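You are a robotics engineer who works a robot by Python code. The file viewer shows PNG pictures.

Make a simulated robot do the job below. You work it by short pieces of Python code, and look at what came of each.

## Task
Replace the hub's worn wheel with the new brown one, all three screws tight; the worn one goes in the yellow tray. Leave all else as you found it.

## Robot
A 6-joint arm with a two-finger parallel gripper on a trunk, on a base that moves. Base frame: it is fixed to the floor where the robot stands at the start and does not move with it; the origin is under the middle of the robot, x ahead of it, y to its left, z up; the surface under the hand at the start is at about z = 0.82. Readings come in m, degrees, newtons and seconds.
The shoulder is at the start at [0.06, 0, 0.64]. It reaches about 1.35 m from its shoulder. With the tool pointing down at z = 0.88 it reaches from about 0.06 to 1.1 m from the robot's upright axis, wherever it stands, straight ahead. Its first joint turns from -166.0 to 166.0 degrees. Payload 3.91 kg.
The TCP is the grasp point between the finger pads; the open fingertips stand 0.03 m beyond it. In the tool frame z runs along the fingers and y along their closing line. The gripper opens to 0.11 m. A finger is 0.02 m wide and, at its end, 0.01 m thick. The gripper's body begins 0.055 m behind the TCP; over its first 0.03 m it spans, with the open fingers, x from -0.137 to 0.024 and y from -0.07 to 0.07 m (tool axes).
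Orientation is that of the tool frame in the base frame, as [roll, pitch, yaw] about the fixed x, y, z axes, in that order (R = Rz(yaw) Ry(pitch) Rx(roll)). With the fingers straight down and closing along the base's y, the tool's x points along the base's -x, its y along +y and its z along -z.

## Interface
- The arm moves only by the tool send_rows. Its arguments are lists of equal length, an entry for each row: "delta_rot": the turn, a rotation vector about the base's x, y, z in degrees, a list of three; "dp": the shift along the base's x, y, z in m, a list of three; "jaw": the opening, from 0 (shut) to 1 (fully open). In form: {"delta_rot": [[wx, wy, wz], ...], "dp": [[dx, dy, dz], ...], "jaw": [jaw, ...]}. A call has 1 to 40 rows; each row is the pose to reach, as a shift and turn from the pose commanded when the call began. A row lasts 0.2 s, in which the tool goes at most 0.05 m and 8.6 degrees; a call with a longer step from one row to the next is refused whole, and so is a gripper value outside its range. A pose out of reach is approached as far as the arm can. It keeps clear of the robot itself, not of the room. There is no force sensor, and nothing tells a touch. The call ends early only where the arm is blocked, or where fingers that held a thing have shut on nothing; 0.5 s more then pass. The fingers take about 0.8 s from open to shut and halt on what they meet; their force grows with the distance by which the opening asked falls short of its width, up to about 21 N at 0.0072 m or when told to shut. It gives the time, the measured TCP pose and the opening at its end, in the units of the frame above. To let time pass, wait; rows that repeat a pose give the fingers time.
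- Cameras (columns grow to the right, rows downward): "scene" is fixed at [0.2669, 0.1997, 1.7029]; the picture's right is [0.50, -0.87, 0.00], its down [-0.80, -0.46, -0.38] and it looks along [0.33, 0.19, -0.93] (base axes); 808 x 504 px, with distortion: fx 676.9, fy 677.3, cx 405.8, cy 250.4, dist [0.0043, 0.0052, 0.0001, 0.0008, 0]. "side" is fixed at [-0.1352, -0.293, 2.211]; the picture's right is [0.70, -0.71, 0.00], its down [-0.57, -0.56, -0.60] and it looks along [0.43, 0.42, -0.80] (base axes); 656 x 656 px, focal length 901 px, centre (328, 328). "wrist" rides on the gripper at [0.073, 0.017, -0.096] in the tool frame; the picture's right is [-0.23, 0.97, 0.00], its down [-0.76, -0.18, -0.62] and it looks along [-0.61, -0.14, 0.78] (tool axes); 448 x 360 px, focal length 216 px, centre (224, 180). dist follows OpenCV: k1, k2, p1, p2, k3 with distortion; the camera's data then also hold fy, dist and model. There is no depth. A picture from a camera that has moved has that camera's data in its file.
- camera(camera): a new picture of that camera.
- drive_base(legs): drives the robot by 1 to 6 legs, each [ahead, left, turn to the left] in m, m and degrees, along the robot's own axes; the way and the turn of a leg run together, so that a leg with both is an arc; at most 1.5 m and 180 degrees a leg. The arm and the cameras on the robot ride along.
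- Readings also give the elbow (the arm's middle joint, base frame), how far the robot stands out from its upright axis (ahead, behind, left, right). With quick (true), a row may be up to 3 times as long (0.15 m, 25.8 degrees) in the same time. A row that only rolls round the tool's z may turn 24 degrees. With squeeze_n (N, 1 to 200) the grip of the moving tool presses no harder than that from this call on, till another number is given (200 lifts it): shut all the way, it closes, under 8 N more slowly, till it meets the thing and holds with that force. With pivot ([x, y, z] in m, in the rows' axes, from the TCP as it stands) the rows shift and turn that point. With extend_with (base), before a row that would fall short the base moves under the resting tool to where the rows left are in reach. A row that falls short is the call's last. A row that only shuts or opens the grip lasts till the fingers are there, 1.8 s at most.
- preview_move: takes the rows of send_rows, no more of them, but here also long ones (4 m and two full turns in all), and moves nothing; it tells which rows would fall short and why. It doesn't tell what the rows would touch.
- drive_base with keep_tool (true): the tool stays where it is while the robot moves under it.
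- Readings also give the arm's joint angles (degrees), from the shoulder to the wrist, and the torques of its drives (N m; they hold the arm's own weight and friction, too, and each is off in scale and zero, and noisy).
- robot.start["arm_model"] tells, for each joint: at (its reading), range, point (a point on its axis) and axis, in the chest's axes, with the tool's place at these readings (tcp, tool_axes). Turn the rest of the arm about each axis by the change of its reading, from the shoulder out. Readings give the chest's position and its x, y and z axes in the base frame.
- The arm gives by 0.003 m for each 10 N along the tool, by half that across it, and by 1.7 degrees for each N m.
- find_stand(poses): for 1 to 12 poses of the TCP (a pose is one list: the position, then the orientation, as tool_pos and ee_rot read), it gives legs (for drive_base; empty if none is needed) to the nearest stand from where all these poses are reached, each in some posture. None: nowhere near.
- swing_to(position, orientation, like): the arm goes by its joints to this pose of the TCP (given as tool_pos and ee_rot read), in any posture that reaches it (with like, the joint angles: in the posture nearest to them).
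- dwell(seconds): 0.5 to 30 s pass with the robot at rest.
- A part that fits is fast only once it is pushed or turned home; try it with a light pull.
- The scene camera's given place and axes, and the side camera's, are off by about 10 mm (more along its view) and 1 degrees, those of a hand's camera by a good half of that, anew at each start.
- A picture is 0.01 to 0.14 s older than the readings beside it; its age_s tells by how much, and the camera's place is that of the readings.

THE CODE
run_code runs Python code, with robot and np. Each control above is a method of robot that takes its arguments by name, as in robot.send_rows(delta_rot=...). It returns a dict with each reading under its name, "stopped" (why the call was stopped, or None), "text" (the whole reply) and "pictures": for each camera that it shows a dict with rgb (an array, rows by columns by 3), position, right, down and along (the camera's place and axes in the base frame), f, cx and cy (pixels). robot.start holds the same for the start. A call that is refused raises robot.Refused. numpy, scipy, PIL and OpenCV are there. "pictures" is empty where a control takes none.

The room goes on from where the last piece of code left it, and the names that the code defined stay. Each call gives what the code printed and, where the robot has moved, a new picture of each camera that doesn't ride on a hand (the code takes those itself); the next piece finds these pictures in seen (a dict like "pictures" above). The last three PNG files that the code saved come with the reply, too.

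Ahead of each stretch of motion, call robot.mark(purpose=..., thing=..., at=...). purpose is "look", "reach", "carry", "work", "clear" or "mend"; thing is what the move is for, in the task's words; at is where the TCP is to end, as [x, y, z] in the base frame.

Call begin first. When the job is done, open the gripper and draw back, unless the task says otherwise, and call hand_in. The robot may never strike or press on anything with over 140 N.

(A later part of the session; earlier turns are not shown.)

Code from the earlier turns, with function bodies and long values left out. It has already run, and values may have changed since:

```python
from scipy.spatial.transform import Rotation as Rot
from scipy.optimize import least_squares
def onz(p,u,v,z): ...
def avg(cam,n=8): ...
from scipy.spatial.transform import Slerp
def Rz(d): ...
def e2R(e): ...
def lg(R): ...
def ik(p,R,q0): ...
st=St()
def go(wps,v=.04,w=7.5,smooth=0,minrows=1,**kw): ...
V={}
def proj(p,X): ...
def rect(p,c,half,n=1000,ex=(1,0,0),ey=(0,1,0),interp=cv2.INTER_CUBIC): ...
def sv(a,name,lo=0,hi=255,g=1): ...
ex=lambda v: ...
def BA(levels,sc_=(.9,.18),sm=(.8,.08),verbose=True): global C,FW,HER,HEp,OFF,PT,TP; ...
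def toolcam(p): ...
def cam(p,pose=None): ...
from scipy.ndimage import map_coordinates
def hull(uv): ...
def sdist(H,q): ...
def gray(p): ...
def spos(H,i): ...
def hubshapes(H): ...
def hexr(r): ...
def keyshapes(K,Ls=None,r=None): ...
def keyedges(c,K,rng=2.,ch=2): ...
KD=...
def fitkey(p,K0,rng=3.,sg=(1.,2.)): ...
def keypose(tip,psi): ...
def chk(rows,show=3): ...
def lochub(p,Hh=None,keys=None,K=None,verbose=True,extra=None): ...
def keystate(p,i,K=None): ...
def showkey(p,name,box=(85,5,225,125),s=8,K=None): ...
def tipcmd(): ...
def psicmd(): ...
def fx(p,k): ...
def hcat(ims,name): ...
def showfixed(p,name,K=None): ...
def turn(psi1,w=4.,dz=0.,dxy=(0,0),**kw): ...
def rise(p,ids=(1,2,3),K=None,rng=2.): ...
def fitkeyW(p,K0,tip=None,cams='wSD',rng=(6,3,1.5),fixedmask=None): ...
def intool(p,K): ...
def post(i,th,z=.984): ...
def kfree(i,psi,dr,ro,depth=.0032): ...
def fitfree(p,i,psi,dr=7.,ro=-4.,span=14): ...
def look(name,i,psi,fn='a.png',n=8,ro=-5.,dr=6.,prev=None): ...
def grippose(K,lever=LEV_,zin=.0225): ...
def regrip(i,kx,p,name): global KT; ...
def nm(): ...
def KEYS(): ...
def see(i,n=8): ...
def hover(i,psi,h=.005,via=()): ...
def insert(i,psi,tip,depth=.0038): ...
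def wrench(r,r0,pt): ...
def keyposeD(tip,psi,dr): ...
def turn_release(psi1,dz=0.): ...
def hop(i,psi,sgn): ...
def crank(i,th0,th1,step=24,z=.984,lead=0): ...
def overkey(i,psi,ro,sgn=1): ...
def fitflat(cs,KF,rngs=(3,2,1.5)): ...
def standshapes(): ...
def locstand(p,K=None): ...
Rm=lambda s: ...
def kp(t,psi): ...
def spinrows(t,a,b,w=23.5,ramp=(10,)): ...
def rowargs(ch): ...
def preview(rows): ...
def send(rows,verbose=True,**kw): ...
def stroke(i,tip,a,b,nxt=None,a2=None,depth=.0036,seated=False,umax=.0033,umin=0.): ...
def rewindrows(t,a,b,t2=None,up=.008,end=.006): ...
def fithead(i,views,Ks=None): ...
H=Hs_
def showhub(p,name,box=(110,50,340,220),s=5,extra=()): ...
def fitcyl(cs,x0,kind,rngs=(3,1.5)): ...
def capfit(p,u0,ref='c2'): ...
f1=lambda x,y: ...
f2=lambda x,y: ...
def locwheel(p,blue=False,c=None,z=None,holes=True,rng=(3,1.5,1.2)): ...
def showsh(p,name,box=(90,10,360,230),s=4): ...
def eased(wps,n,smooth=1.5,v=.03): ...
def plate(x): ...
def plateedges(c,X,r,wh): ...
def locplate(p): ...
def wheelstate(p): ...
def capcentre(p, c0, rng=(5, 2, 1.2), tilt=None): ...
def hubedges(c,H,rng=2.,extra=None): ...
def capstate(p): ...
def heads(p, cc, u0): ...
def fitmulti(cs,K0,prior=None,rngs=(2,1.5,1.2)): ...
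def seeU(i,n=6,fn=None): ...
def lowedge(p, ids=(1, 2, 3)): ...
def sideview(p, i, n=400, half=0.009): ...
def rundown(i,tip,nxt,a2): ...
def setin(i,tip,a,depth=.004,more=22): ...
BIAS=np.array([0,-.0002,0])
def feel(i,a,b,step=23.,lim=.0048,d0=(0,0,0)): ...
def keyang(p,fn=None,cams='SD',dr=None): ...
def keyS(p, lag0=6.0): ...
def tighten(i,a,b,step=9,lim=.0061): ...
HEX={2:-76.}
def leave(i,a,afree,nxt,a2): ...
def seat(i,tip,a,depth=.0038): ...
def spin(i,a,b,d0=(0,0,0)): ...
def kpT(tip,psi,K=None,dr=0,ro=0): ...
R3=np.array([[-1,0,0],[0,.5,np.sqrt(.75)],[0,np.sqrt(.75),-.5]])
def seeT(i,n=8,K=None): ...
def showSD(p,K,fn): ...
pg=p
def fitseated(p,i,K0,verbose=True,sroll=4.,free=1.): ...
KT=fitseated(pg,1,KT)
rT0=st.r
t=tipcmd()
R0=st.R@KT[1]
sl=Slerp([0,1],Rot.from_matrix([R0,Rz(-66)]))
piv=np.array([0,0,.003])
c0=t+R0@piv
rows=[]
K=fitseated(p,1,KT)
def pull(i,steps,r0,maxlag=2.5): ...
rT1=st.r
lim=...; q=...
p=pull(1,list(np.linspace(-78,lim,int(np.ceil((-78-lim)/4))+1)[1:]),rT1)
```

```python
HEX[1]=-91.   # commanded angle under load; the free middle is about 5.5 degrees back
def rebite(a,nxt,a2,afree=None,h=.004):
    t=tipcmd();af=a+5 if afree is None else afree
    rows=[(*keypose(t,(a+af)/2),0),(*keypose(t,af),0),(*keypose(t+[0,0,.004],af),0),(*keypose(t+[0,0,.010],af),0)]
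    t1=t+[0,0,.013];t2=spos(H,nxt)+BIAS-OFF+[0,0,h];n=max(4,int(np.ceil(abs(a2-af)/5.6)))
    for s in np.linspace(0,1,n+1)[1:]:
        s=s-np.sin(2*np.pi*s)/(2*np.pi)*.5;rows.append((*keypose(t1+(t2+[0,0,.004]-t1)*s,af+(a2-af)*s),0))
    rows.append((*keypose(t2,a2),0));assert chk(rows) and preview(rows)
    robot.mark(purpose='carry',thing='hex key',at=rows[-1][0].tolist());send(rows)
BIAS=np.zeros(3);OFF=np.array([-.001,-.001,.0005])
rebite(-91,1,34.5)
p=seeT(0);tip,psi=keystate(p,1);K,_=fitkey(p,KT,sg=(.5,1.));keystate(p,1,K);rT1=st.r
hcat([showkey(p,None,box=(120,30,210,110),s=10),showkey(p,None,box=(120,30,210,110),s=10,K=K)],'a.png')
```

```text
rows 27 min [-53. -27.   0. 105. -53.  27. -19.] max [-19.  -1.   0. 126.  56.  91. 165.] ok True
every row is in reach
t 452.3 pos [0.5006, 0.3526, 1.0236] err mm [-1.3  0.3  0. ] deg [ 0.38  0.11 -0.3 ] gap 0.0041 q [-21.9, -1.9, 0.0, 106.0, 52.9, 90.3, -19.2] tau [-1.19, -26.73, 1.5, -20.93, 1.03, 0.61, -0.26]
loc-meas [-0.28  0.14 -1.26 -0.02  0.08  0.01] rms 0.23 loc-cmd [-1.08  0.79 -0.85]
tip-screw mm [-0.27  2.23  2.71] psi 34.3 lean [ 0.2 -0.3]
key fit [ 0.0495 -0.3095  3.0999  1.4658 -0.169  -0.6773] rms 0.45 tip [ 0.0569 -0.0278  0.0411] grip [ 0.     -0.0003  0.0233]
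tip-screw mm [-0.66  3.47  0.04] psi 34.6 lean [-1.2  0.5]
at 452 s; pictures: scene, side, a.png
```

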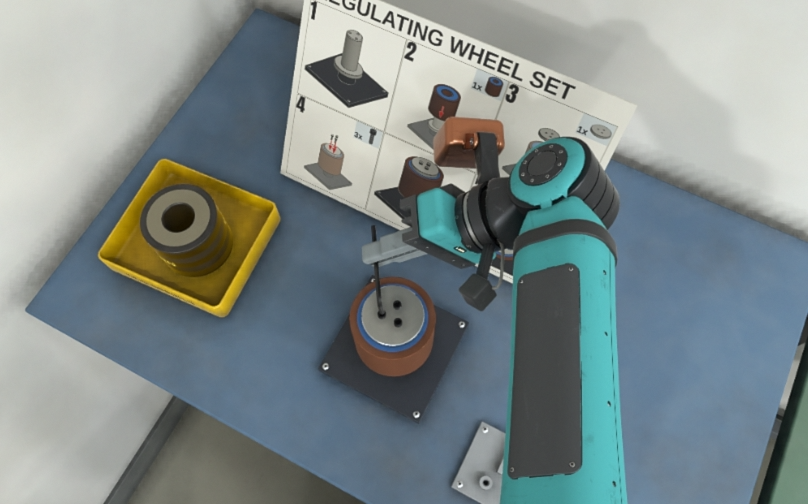

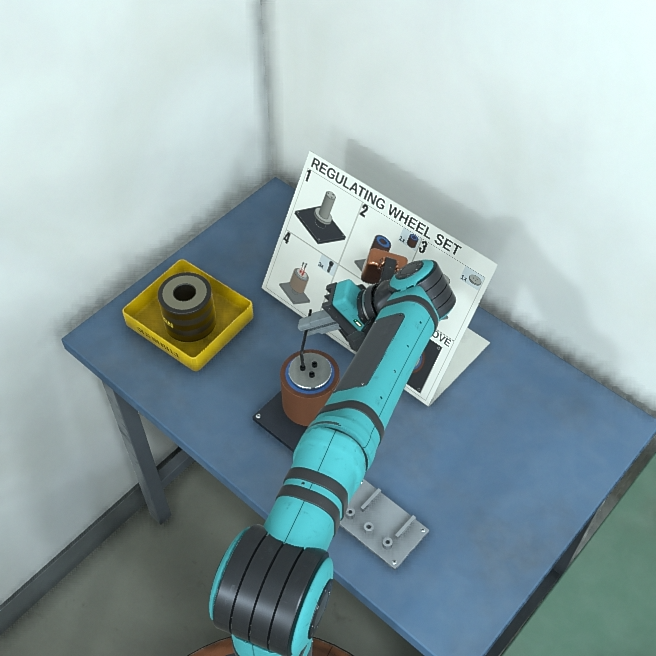

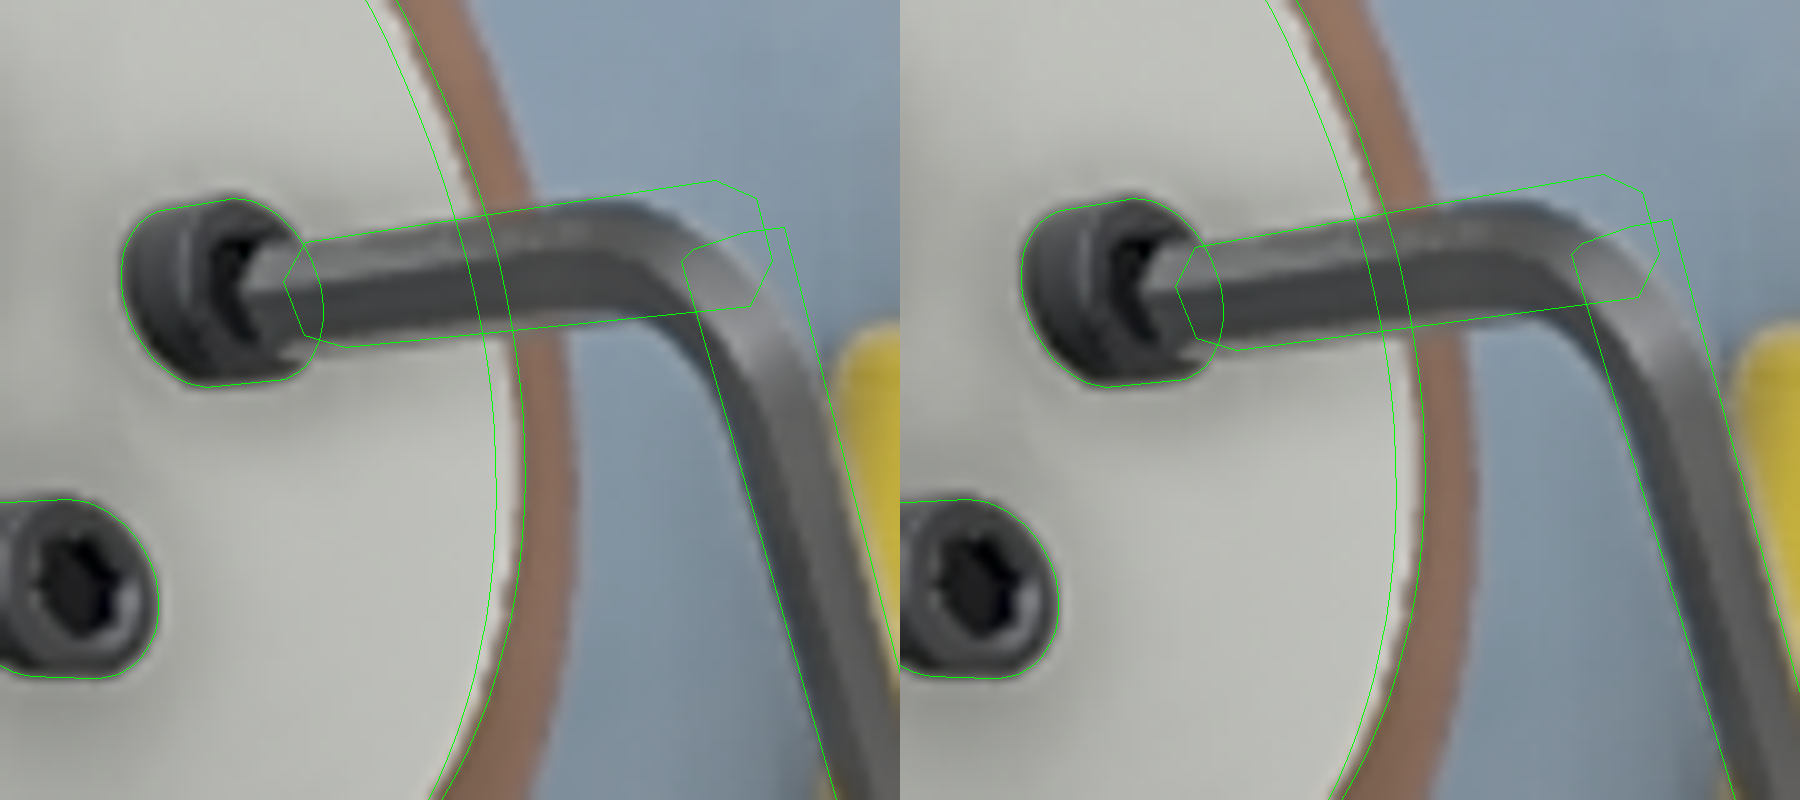

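```python
def fitheld(p,K0,tipuv,cams='SD',sroll=1.5,verbose=True):
    a,B=p['loc'];tc=toolcam(p);g0=np.array([.0576,0,KD[0]]);G=K0[0]+K0[1]@g0
    def un(x): R=ex(x[3:6])@K0[1];return (G+x[:3]*1e-3-R@g0,R)
    W=lambda K:(a+B@K[0],B@K[1]);x=np.zeros(7)
    if 'scene' not in p: p['scene']=avg('scene',4);p['side']=avg('side',4)
    cs=[fx(p,k) for k in cams]
    for r in(4,2.5,1.5):
        E=keyedges(tc,un(x),r,1);Q=[]
        if tipuv is not None: E['short']=E['short'][np.linalg.norm(E['short']-tipuv,axis=1)>11]
        for c in cs:
            q=keyedges(c,W(un(x)),min(r,2.5),2)['long']
            for h in [hull(proj(c,a+np.array([[x_,y,z] for x_ in(-.013,.013) for y in(-.016,.016) for z in(-.05,.033)])@B.T))]+[hull(proj(c,hubshapes(H)['s%d'%j])) for j in(1,2,3)]:
                if len(q): q=q[sdist(h,q)>1.5]
            Q.append(q)
        def f(x):
            K=un(x);sh=keyshapes(K);Kw=W(K);uv=proj(tc,sh['short'][:12]+K[1][:,2]*x[6]*1e-3);v=uv[np.argmin(uv[:,0])]
            return np.concatenate([sdist(hull(proj(tc,sh[k])),q)/2. for k,q in E.items()]+[sdist(hull(proj(c,keyshapes(Kw)['long'])),q)/3. for c,q in zip(cs,Q) if len(q)]+[(v-tipuv)/.3 if tipuv is not None else [0],[x[6]/.7,(K[0]+K[1]@g0)[1]/.0003,K[1][1,0]/.005,lg(K[1]@R3.T)[0]/sroll],x/10])
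        x=least_squares(f,x,loss='soft_l1').x
    K=un(x);print('tip',K[0],'grip',((K[0]+K[1]@g0)*1e3).round(1),'rot',lg(K[1]@R3.T).round(1),'shorter by',x[6].round(2),[len(q) for q in Q]);return K
K0=(np.array([0.0576-.0008,0,.0205])-R3[:,2]*KD[0],R3)
K=fitheld(p,K0,np.array([143.5,58.3]));keystate(p,1,K)
showkey(p,'a.png',box=(120,30,230,150),s=9,K=K);showSD(p,K,'b.png')
```

```text
tip [ 0.0578 -0.0282  0.0355] grip [-0.5  0.  20.9] rot [-1.   2.4  0.1] shorter by 0.25 [54, 21]
tip-screw mm [ 1.22 -1.02  2.98] psi 35.6 lean [-2.3  4.1]
at 452 s; pictures: a.png, b.png
```

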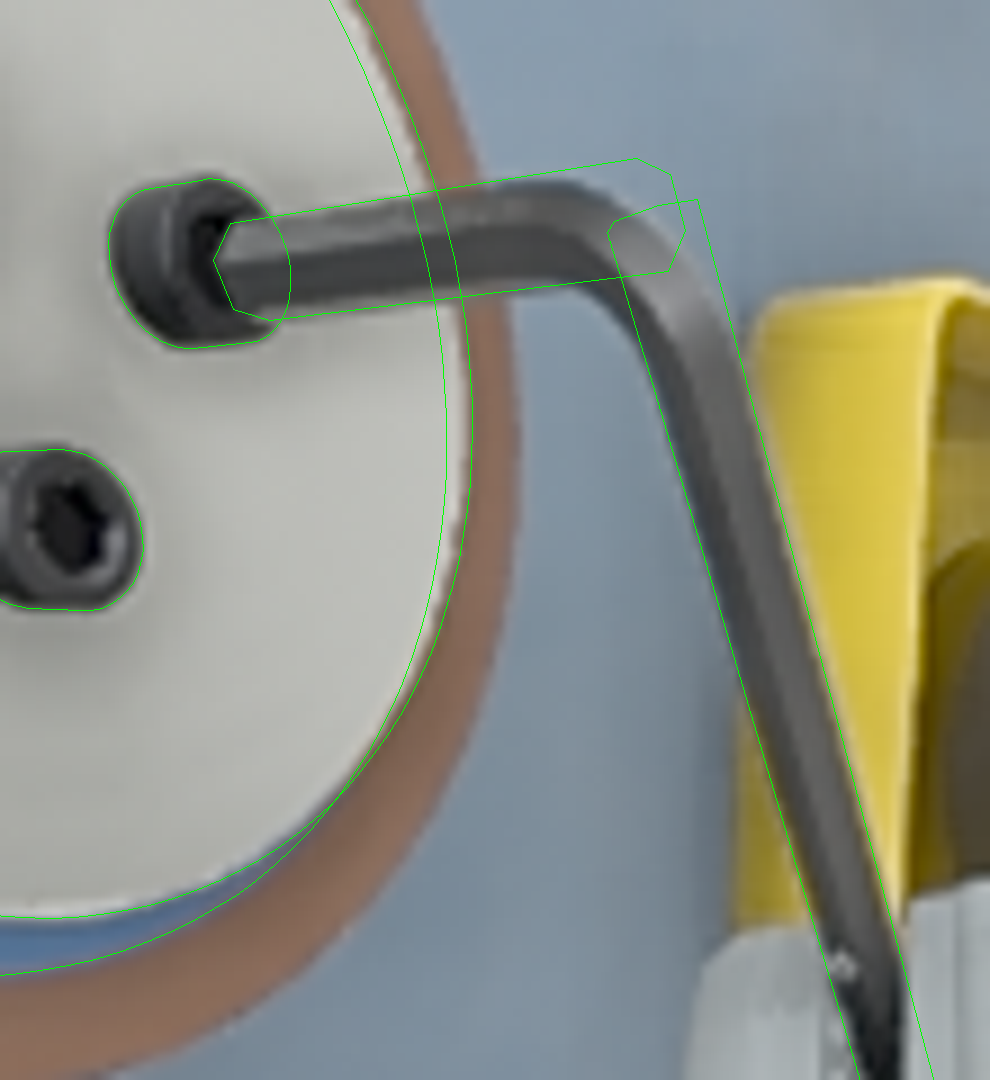

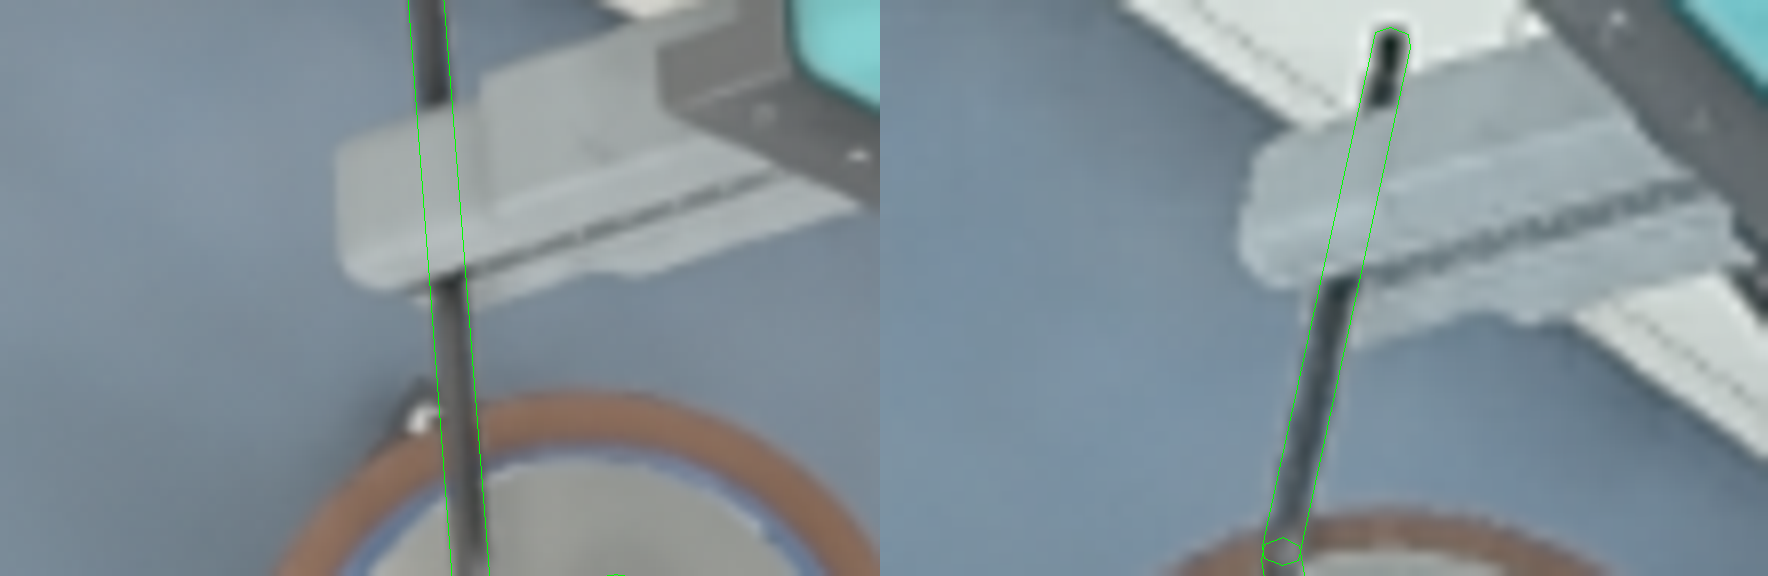

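```python
KT=K;KT5=K;tip,psi=keystate(p,1)
def insertT(i,psi,tip,depth=.0036):
    tg=spos(H,i)+BIAS;robot.mark(purpose='work',thing='screw',at=keypose(tg-[0,0,.003],psi)[0].tolist())
    for k in range(4):
        e=tg-tip
        if np.linalg.norm(e[:2])<.0007 and -e[2]<.004 and abs(psicmd()-psi)<.5: break
        go([(*keypose(tipcmd()+e+[0,0,.0015],psi),0)],v=.003,w=3,minrows=2,verbose=False);p=seeT(i);tip,_=keystate(p,i)
    else: return p,tip,False
    t=tipcmd()+e;go([(*keypose(t+[0,0,.0003],psi),0),(*keypose(t-[0,0,depth],psi),0)],v=.0015)
    p=seeT(i);tip,_=keystate(p,i);K=fitseated(p,i,KT);showkey(p,'a.png',box=(120,30,230,150),s=9)
    return p,tip,True
p,tip,ok=insertT(1,34.5,tip);print(wrench(st.r,rT1,tip))
```

```text
tip-screw mm [ 1.22 -1.02  2.98] psi 35.6 lean [-2.3  4.1]
loc-meas [ 0.62 -0.78 -0.06 -0.03  0.02  0.03] rms 0.23 loc-cmd [-0.58 -0.85 -0.31]
tip-screw mm [ 0.58 -2.18  2.19] psi 34.6 lean [ 0.2 -0.1]
loc-meas [-0.01 -1.51 -1.01 -0.02  0.06  0.04] rms 0.25 loc-cmd [-0.45 -1.98 -0.19]
tip-screw mm [ 0.17 -1.17  1.58] psi 34.7 lean [ 0.2 -0.1]
loc-meas [ 0.7  -0.79 -0.98 -0.03  0.12  0.03] rms 0.25 loc-cmd [-0.7  -2.47 -0.15]
tip-screw mm [-0.21 -0.58  1.54] psi 34.7 lean [0.1 0. ]
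t 455.6 pos [0.5015, 0.3513, 1.0162] err mm [-0.9 -1.2  0.8] deg [ 0.06  0.85 -0.03] gap 0.0042 q [-20.6, -1.5, 0.0, 107.9, 57.6, 91.1, -20.8] tau [-1.69, -23.19, 1.77, -18.09, -0.37, 0.37, -0.66]
loc-meas [ 0.42 -0.45  0.14 -0.02  0.04  0.05] rms 0.24 loc-cmd [-1.09 -2.    1.74]
tip-screw mm [-0.94  0.64 -1.05] psi 34.6 lean [ 0.8 -0. ]
key psi 34.1 droop 0.9 roll -1.2 tip [-0.7 -0.2 -0.3] grip [-0.4  0.3 20.4] rot [0.7 2.1 0.5] nS 55
[0.7069 1.4846 6.6857]
at 456 s; pictures: scene, side, a.png
```

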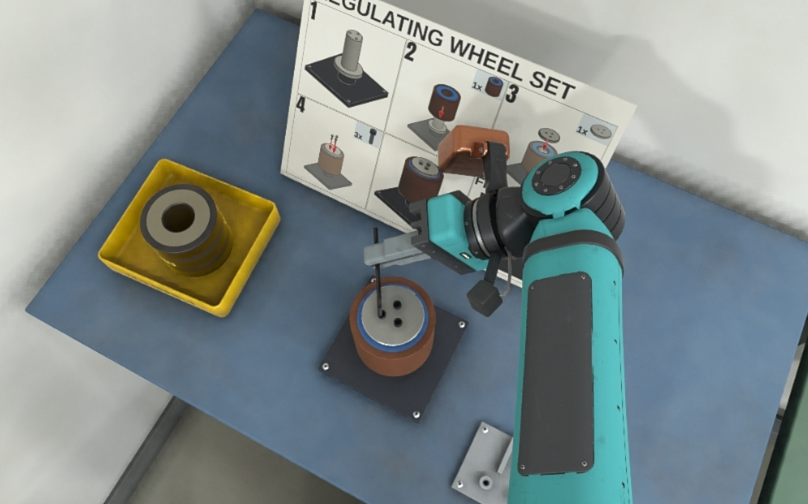

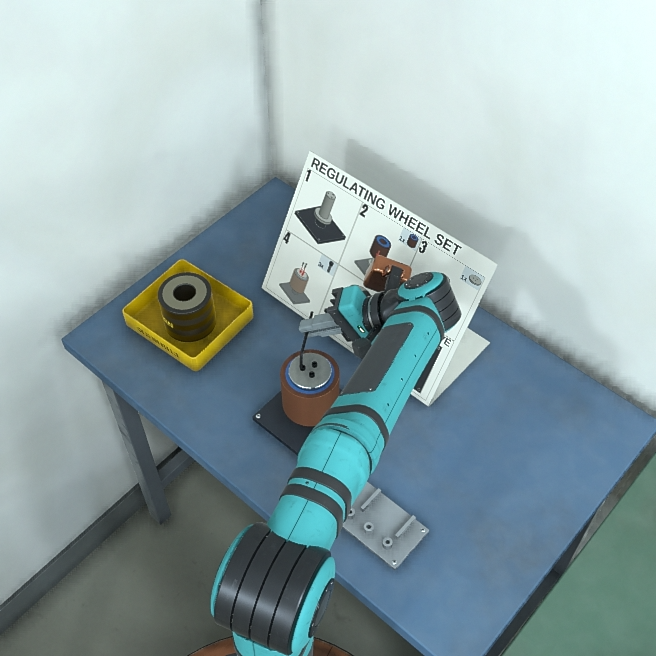

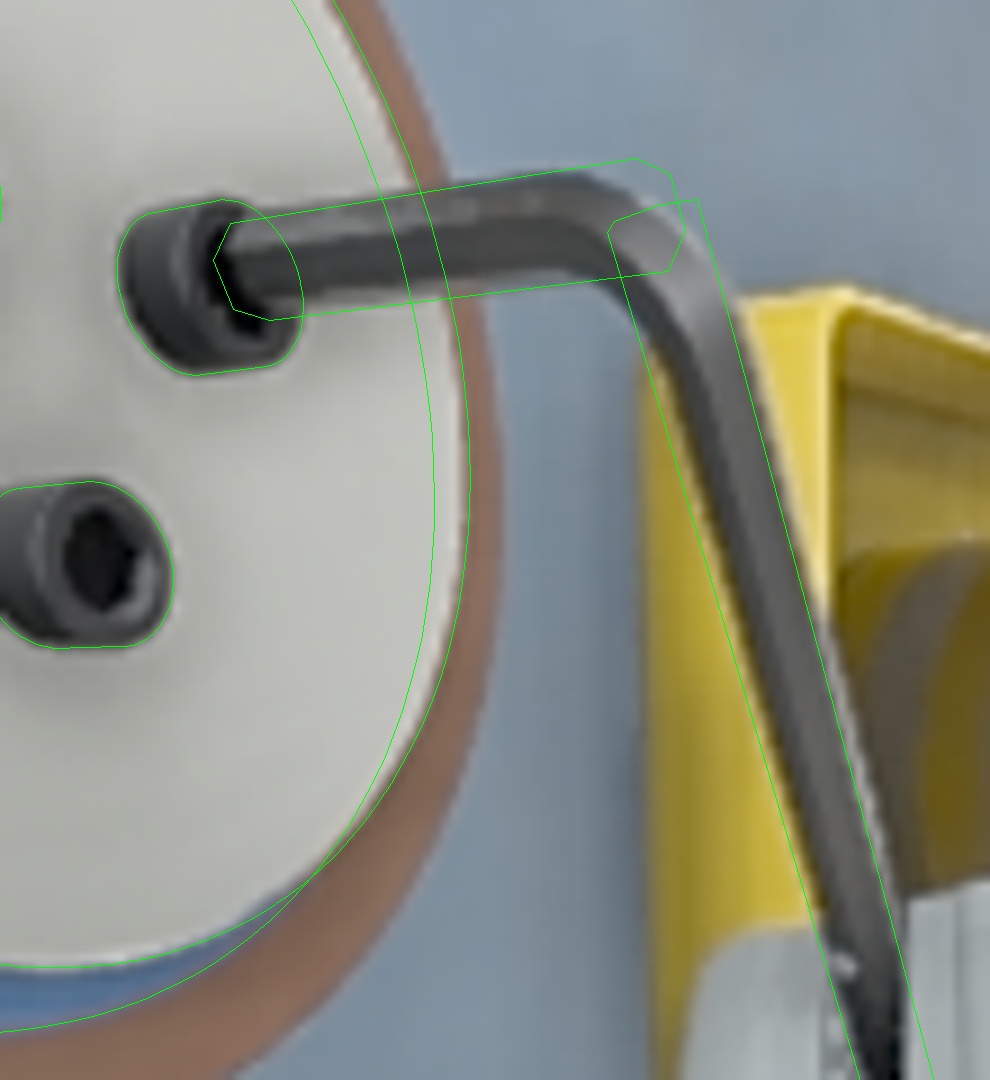

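```python
c=cam(p);uv=proj(toolcam(p),KT[0])[0]+np.array([3,-13])/9
X=onz(c,uv[0],uv[1],H['zs']-.0003);e=spos(H,1)-X;print(e, Rz(34.5).T@e)
e[2]=0;t=tipcmd()
robot.mark(purpose='work',thing='screw',at=st.p.tolist())
send([(*keypose(t+e*.5+[0,0,.0022],34.5),0),(*keypose(t+e+[0,0,.0025],34.5),0),(*keypose(t+e+[0,0,.0018],34.5),0)])
p=seeT(1);tip,_=keystate(p,1);K=fitseated(p,1,KT);showkey(p,'a.png',box=(120,30,230,150),s=9);print(wrench(st.r,rT1,tip))
```

```text
[ 0.0015 -0.0002  0.0003] [ 0.0011 -0.001   0.0003]
t 456.5 pos [0.5029, 0.3505, 1.0186] err mm [-1.  -1.8  1.4] deg [0.02 0.35 0.27] gap 0.0041 q [-20.6, -1.6, 0.0, 107.8, 57.4, 91.1, -21.0] tau [-1.59, -24.68, 1.08, -19.74, 0.63, 0.44, -0.43]
loc-meas [-1.   -0.43 -1.02 -0.02  0.05  0.02] rms 0.23 loc-cmd [-2.12 -2.25  0.73]
tip-screw mm [-0.14 -0.   -0.67] psi 34.7 lean [ 0.4 -0. ]
key psi 34.4 droop 0.4 roll 0.1 tip [-0.1 -0.1 -0.3] grip [-0.6  0.1 20.5] rot [-0.9  2.2  0.3] nS 54
[ 0.3971 -0.335   2.8451]
at 457 s; pictures: scene, side, a.png
```

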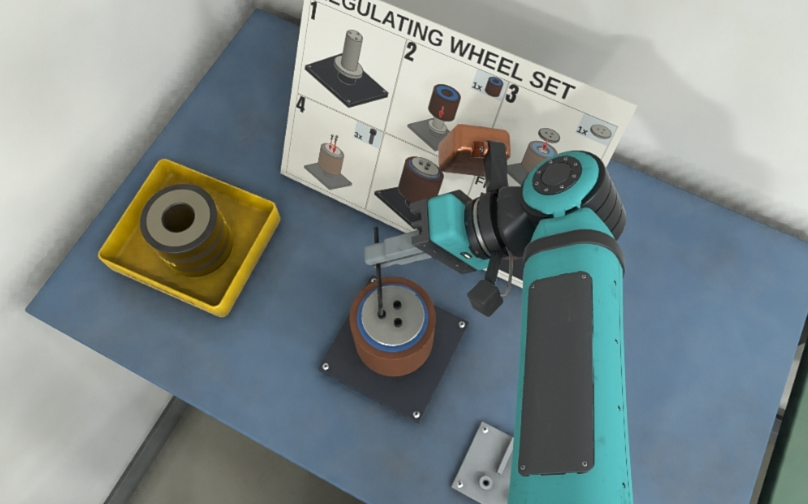

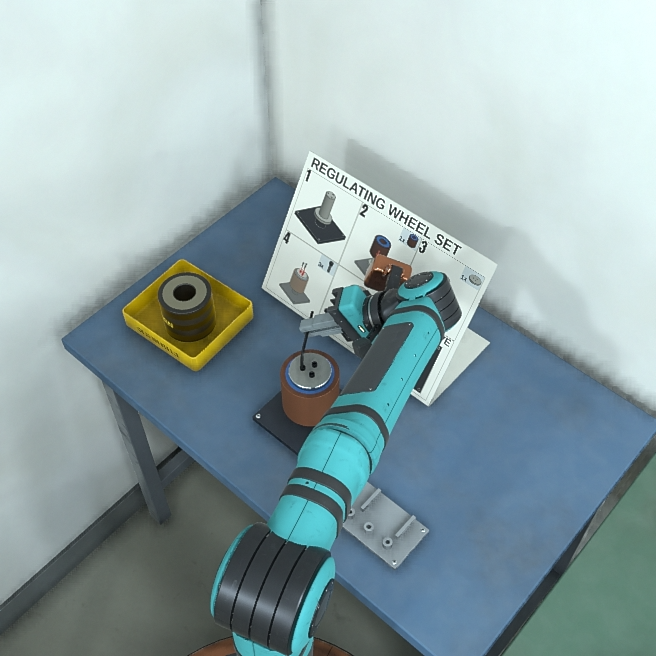

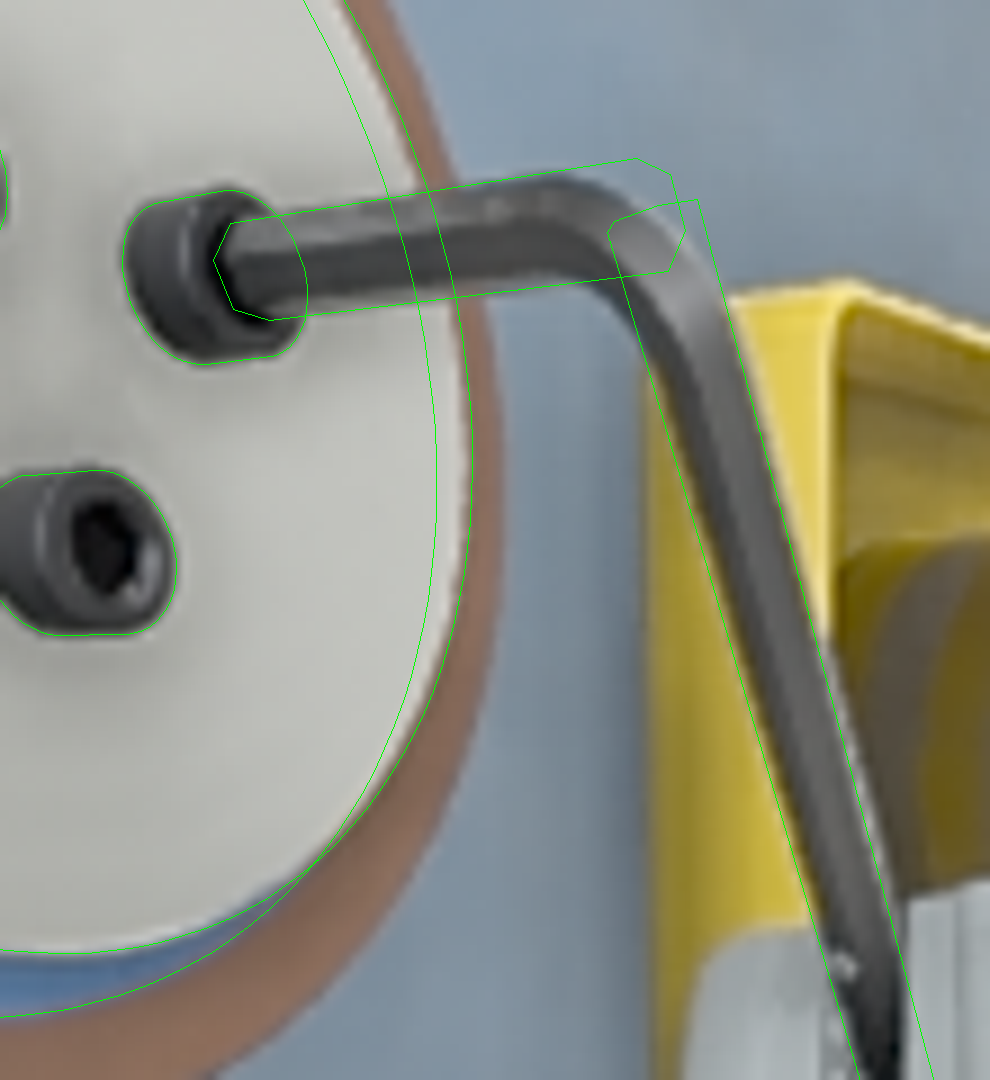

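```python
ks=[k for k in list(V.keys())[-22:]];print([(k,round(np.degrees(np.arctan2((V[k]['cR']@R3)[1,0],(V[k]['cR']@R3)[0,0])))) for k in ks])
def hexfit(p,i,mask=None):
    # hexagon fitted to the dark socket's edge on the head's top
    c=cam(p);s=spos(H,i);g=gray(c);best=[]
    for a in np.arange(0,60,1.5):
        b=None
        for dx in np.arange(-.5,.51,.25):
          for dy in np.arange(-.5,.51,.25):
            th=np.radians(a+30+60*np.arange(6));n=np.c_[np.cos(th),np.sin(th),0*th];tn=np.c_[-np.sin(th),np.cos(th),0*th];u=np.linspace(-1,1,7)*.0013
            P=lambda r:(s+[dx*1e-3,dy*1e-3,0]+n[:,None]*r+tn[:,None]*u[None,:,None]*r/.0025).reshape(-1,3)
            I=lambda r:map_coordinates(g,proj(c,P(r)).T[::-1],order=1);v=np.sqrt(I(.00285))-np.sqrt(I(.0022));v=v.mean()
            if b is None or v>b[0]: b=(v,a,dx,dy)
        best.append(b)
    S=np.array([b[0] for b in best]);ph=-np.degrees(np.angle(np.fft.rfft(S)[1]))/6%60;return round(ph,1),round(S.max()-S.min(),2)
for k in ks:
    if 'loc' in V[k] and V[k]['tR'][2,2]>-.7: print(k,hexfit(V[k],2),hexfit(V[k],3))
print({i:v%60 for i,v in HEX.items()})
sv(np.vstack([np.hstack([rect(cam(V[k]),spos(H,i),.006,420) for i in(1,2,3)]) for k in (ks[-6],ks[-1])]),'a.png',0,90)
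```

```text
[('k96', -176), ('k97', -96), ('k98', -75), ('k99', -65), ('k100', -59), ('k101', -60), ('k102', -60), ('k103', -67), ('k104', -70), ('k105', -73), ('k106', -76), ('k107', -79), ('k108', -82), ('k109', -85), ('k110', -88), ('k111', -92), ('k112', 34), ('k113', 32), ('k114', 32), ('k115', 32), ('k116', 32), ('k117', 32)]
k100 (np.float32(6.4), np.float32(0.07)) (np.float32(43.0), np.float32(0.12))
k101 (np.float32(50.9), np.float32(0.13)) (np.float32(14.9), np.float32(0.25))
k102 (np.float32(49.9), np.float32(0.17)) (np.float32(23.6), np.float32(0.18))
k103 (np.float32(41.8), np.float32(0.14)) (np.float32(8.6), np.float32(0.17))
k104 (np.float32(3.4), np.float32(0.07)) (np.float32(16.0), np.float32(0.11))
k105 (np.float32(55.2), np.float32(0.09)) (np.float32(5.4), np.float32(0.23))
k106 (np.float32(59.7), np.float32(0.04)) (np.float32(27.7), np.float32(0.2))
k107 (np.float32(56.9), np.float32(0.11)) (np.float32(12.6), np.float32(0.06))
k108 (np.float32(20.8), np.float32(0.07)) (np.float32(25.8), np.float32(0.1))
k109 (np.float32(23.0), np.float32(0.08)) (np.float32(14.3), np.float32(0.22))
k110 (np.float32(12.1), np.float32(0.09)) (np.float32(17.6), np.float32(0.15))
k111 (np.float32(53.6), np.float32(0.12)) (np.float32(4.6), np.float32(0.11))
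k112 (np.float32(51.3), np.float32(0.27)) (np.float32(11.1), np.float32(0.3))
k113 (np.float32(56.9), np.float32(0.22)) (np.float32(18.9), np.float32(0.22))
k114 (np.float32(52.4), np.float32(0.23)) (np.float32(15.7), np.float32(0.3))
k115 (np.float32(44.2), np.float32(0.18)) (np.float32(19.3), np.float32(0.18))
k116 (np.float32(48.4), np.float32(0.18)) (np.float32(15.7), np.float32(0.24))
k117 (np.float32(57.1), np.float32(0.29)) (np.float32(12.8), np.float32(0.25))
{2: 44.0, 3: np.float64(6.300000000000004), 1: 29.0}
at 457 s; pictures: a.png
```

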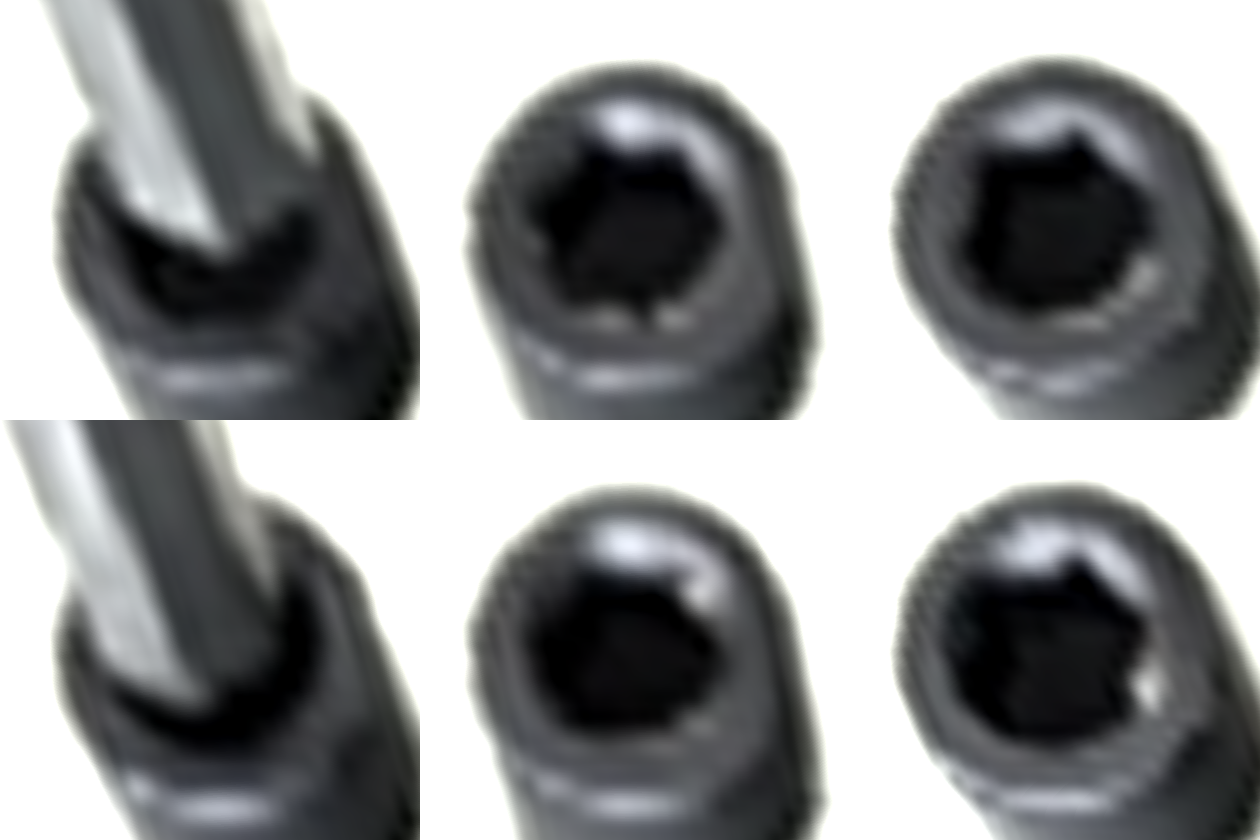

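```python
t=tipcmd();e=np.array([.0004,-.0005,0])
robot.mark(purpose='work',thing='screw',at=st.p.tolist())
send([(*keypose(t+e*.5,36.5),0),(*keypose(t+e-[0,0,.0007],38.5),0),(*keypose(t+e-[0,0,.002],38.5),0)])
p=seeT(1);tip,_=keystate(p,1);K=fitseated(p,1,KT);showkey(p,'a.png',box=(120,30,230,150),s=9);print(wrench(st.r,rT1,tip))
```

```text
t 457.6 pos [0.5011, 0.3534, 1.0158] err mm [-1.9 -2.3  0.6] deg [ 0.22  0.39 -0.13] gap 0.0041 q [-21.1, -0.4, 0.0, 106.9, 56.5, 93.5, -22.9] tau [-1.36, -25.86, 1.06, -21.43, 1.14, -0.17, -0.49]
loc-meas [-0.46 -0.61 -0.06 -0.02  0.08  0.02] rms 0.23 loc-cmd [-1.71 -2.63  0.51]
tip-screw mm [ 0.54 -0.44 -2.93] psi 38.4 lean [ 0.4 -0.2]
key psi 38.2 droop 0.8 roll 1.9 tip [-0.1  0.  -2. ] grip [-0.6  0.1 20.5] rot [-2.5  2.5  0.7] nS 55
[-2.6536 -1.7162  0.9363]
at 458 s; pictures: scene, side, a.png
```

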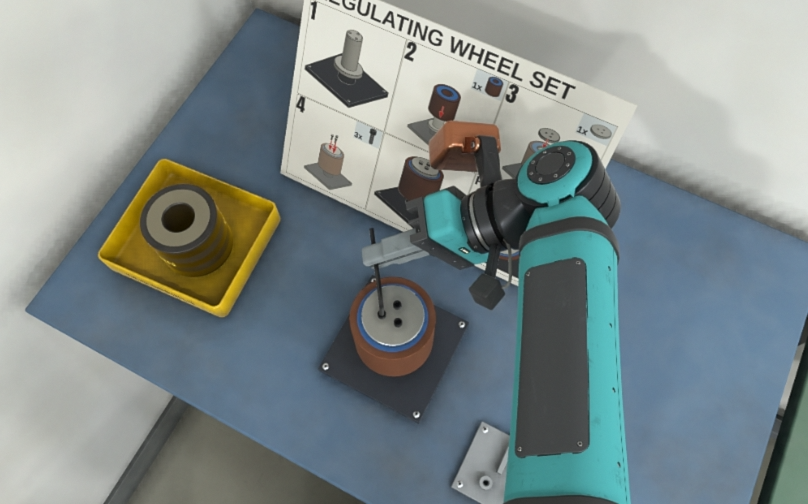

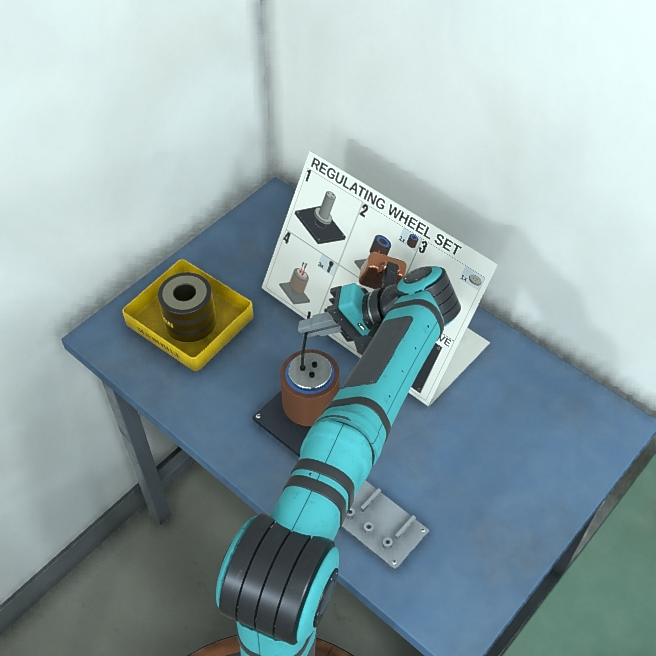

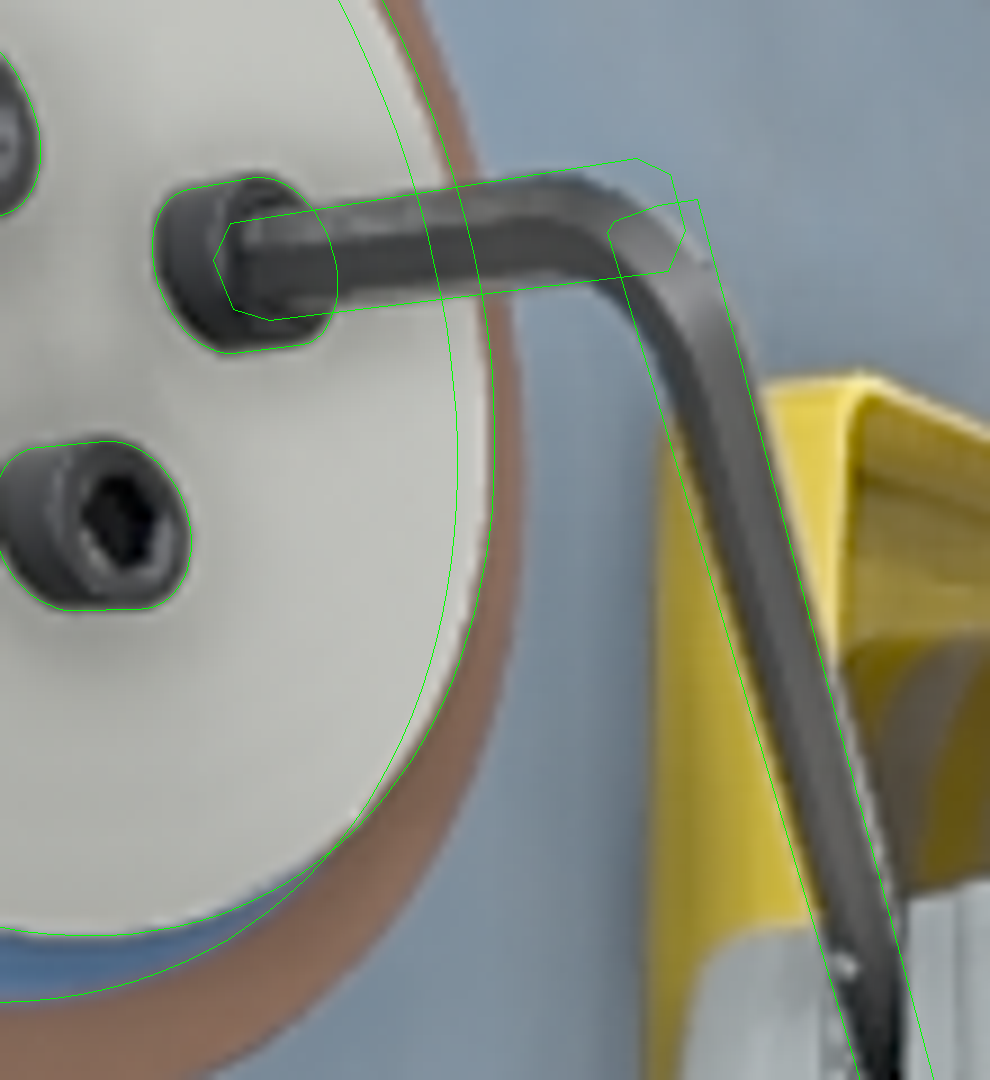

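```python
KT=(KT[0]+KT[1]@[-.0001,.0004,.0005],KT[1])
turn(32,w=3.3,dz=-.0012,dxy=(-.0003,.0004));p=seeT(1);keystate(p,1);fitseated(p,1,KT)
p=pull(1,np.arange(26,-60,-5.),rT1,maxlag=2.4)
```

```text
t 458.6 pos [0.5035, 0.3473, 1.0143] err mm [-1.1 -2.4  0.3] deg [-0.03  0.66 -0.13] gap 0.0041 q [-20.1, -2.2, 0.0, 108.9, 58.1, 89.1, -20.0] tau [-0.74, -22.66, 1.27, -19.19, 0.2, 0.16, -0.46]
loc-meas [-0.06 -0.46 -0.59 -0.01  0.04  0.13] rms 0.26 loc-cmd [-1.72 -2.19 -0.23]
tip-screw mm [-0.22  0.32 -4.03] psi 32.1 lean [0.7 0. ]
key psi 32.1 droop 1.2 roll 0.5 tip [-0.1 -0.  -3.9] grip [-0.7  0.1 20.9] rot [-1.2  2.8  0.5] nS 50
loc-meas [ 0.26  0.42 -0.61  0.    0.04  0.08] rms 0.24 loc-cmd [-2.65 -0.11 -0.44]
key psi 29.1 droop 1.4 roll 1.1 tip [-0.2 -0.  -3.8] grip [-0.5  0.2 21.2] rot [-1.6  5.7 -0.2] nS 54
  cmd 26.0 lag 3.1 gap 0.0041 F key axes [-3.7  3.7  7.1] tau [2.55, -19.07, 1.09, -18.4, -0.6, -0.9, -0.4] yaw err [0.52 0.33 0.08]
at 460 s; pictures: scene, side, a.png, b.png
```

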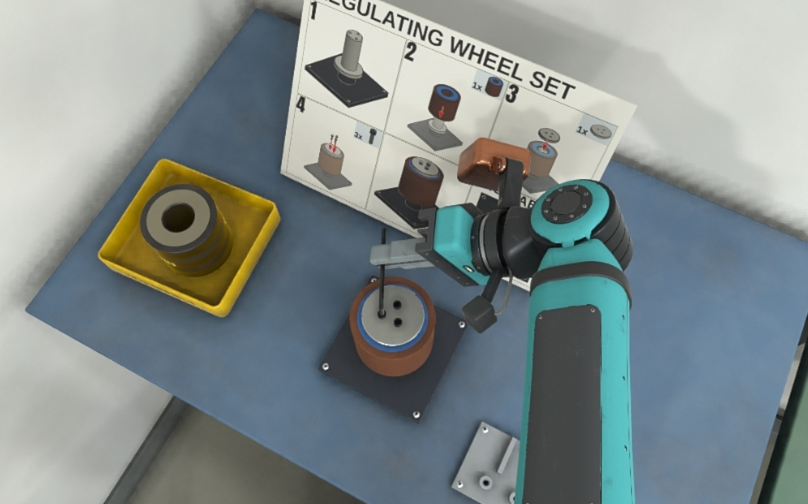

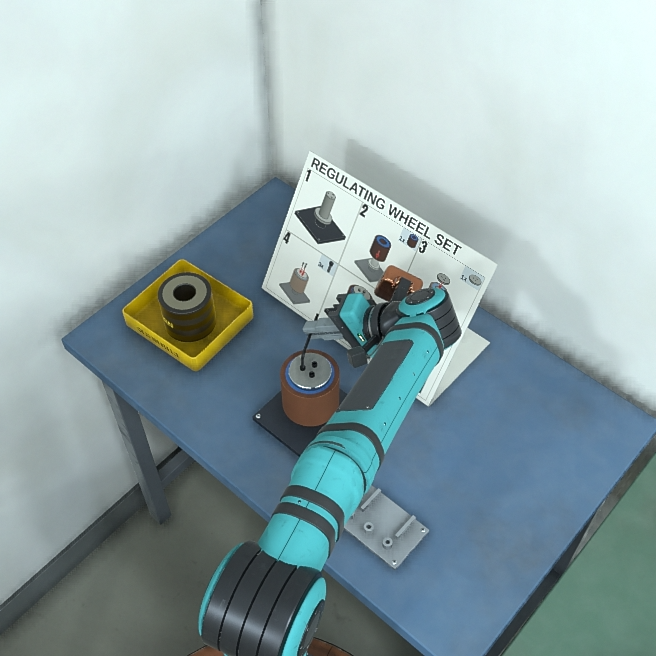

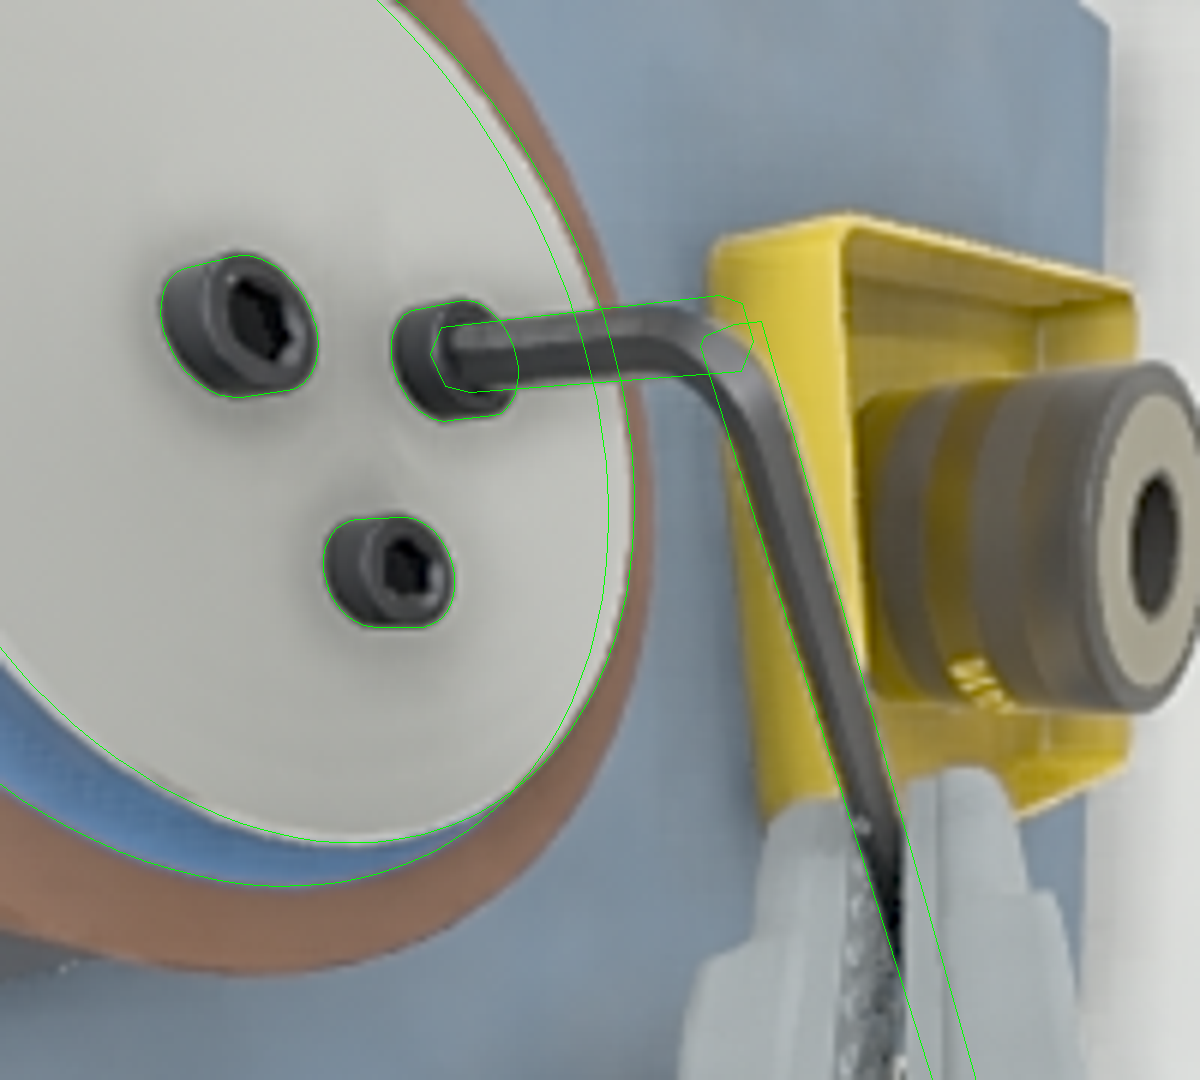

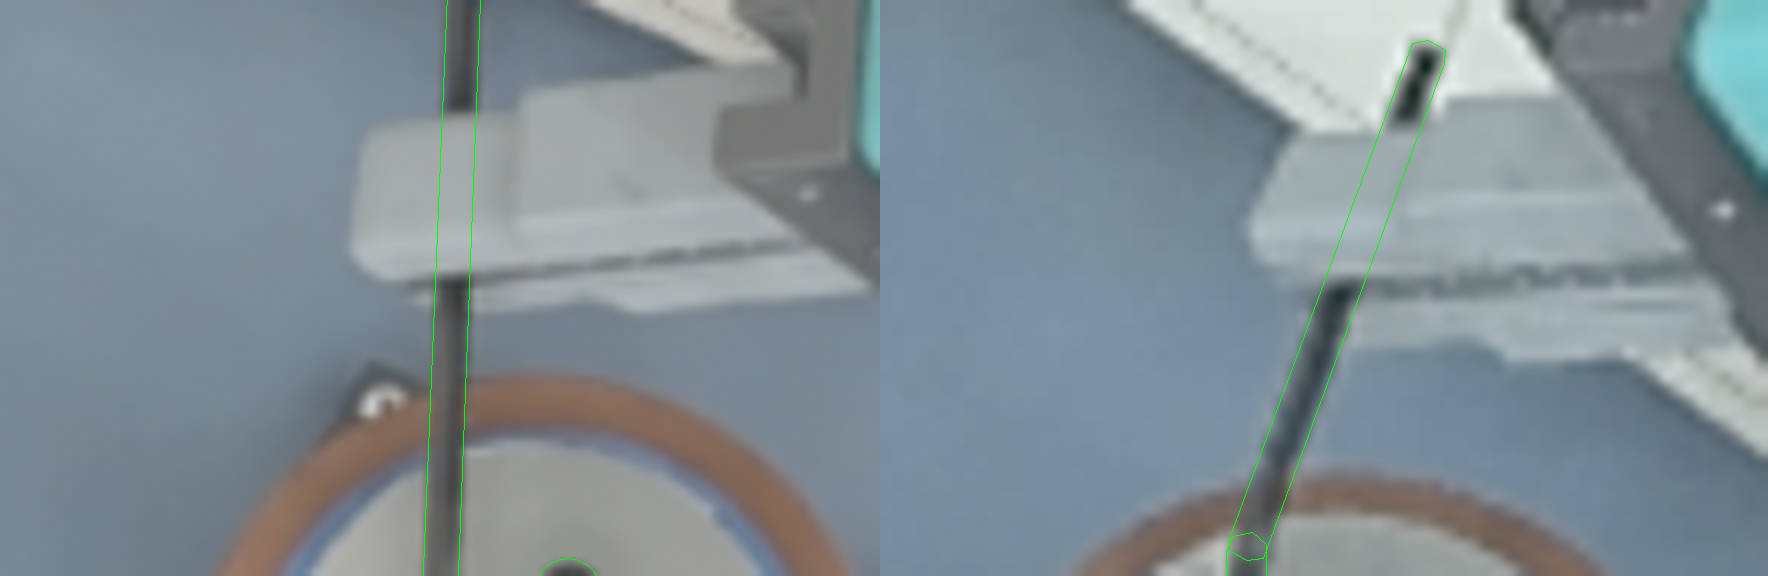

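```python
def tug(i,ps,dk,r0):
    d=Rz(ps)@np.array(dk);turn(ps,w=2.,dxy=d[:2],dz=d[2],verbose=False);p=seeT(i,6);K=fitseated(p,i,KT,free=2);r=st.r
    F=wrench(r,r0,spos(H,i));print('  cmd',ps,'lag',round(p['kpsi']-ps,1),'gap',r['finger_gap'],'F key axes',(Rz(ps).T@F).round(1),'tau',r['joint torques'],'err',lg(e2R(r['ee_rot'])@st.R.T).round(2))
    showkey(p,'a.png',box=(70,0,270,180),s=6,K=K);return p
p=tug(1,25.5,(-.0005,-.002,.0006),rT1)
```

```text
loc-meas [-0.29 -0.74 -0.88 -0.01  0.08  0.04] rms 0.26 loc-cmd [-3.07  2.06 -0.95]
key psi 28.7 droop 1.4 roll 1.5 tip [-0.2 -0.  -3.7] grip [-0.5  0.3 21. ] rot [-2.2  5.7 -0.4] nS 48
  cmd 25.5 lag 3.2 gap 0.0044 F key axes [-5.9  9.2 -0.3] tau [6.29, -20.77, 1.5, -22.38, 0.09, -0.8, -0.25] err [0.16 0.16 0.17]
at 461 s; pictures: scene, side, a.png
```

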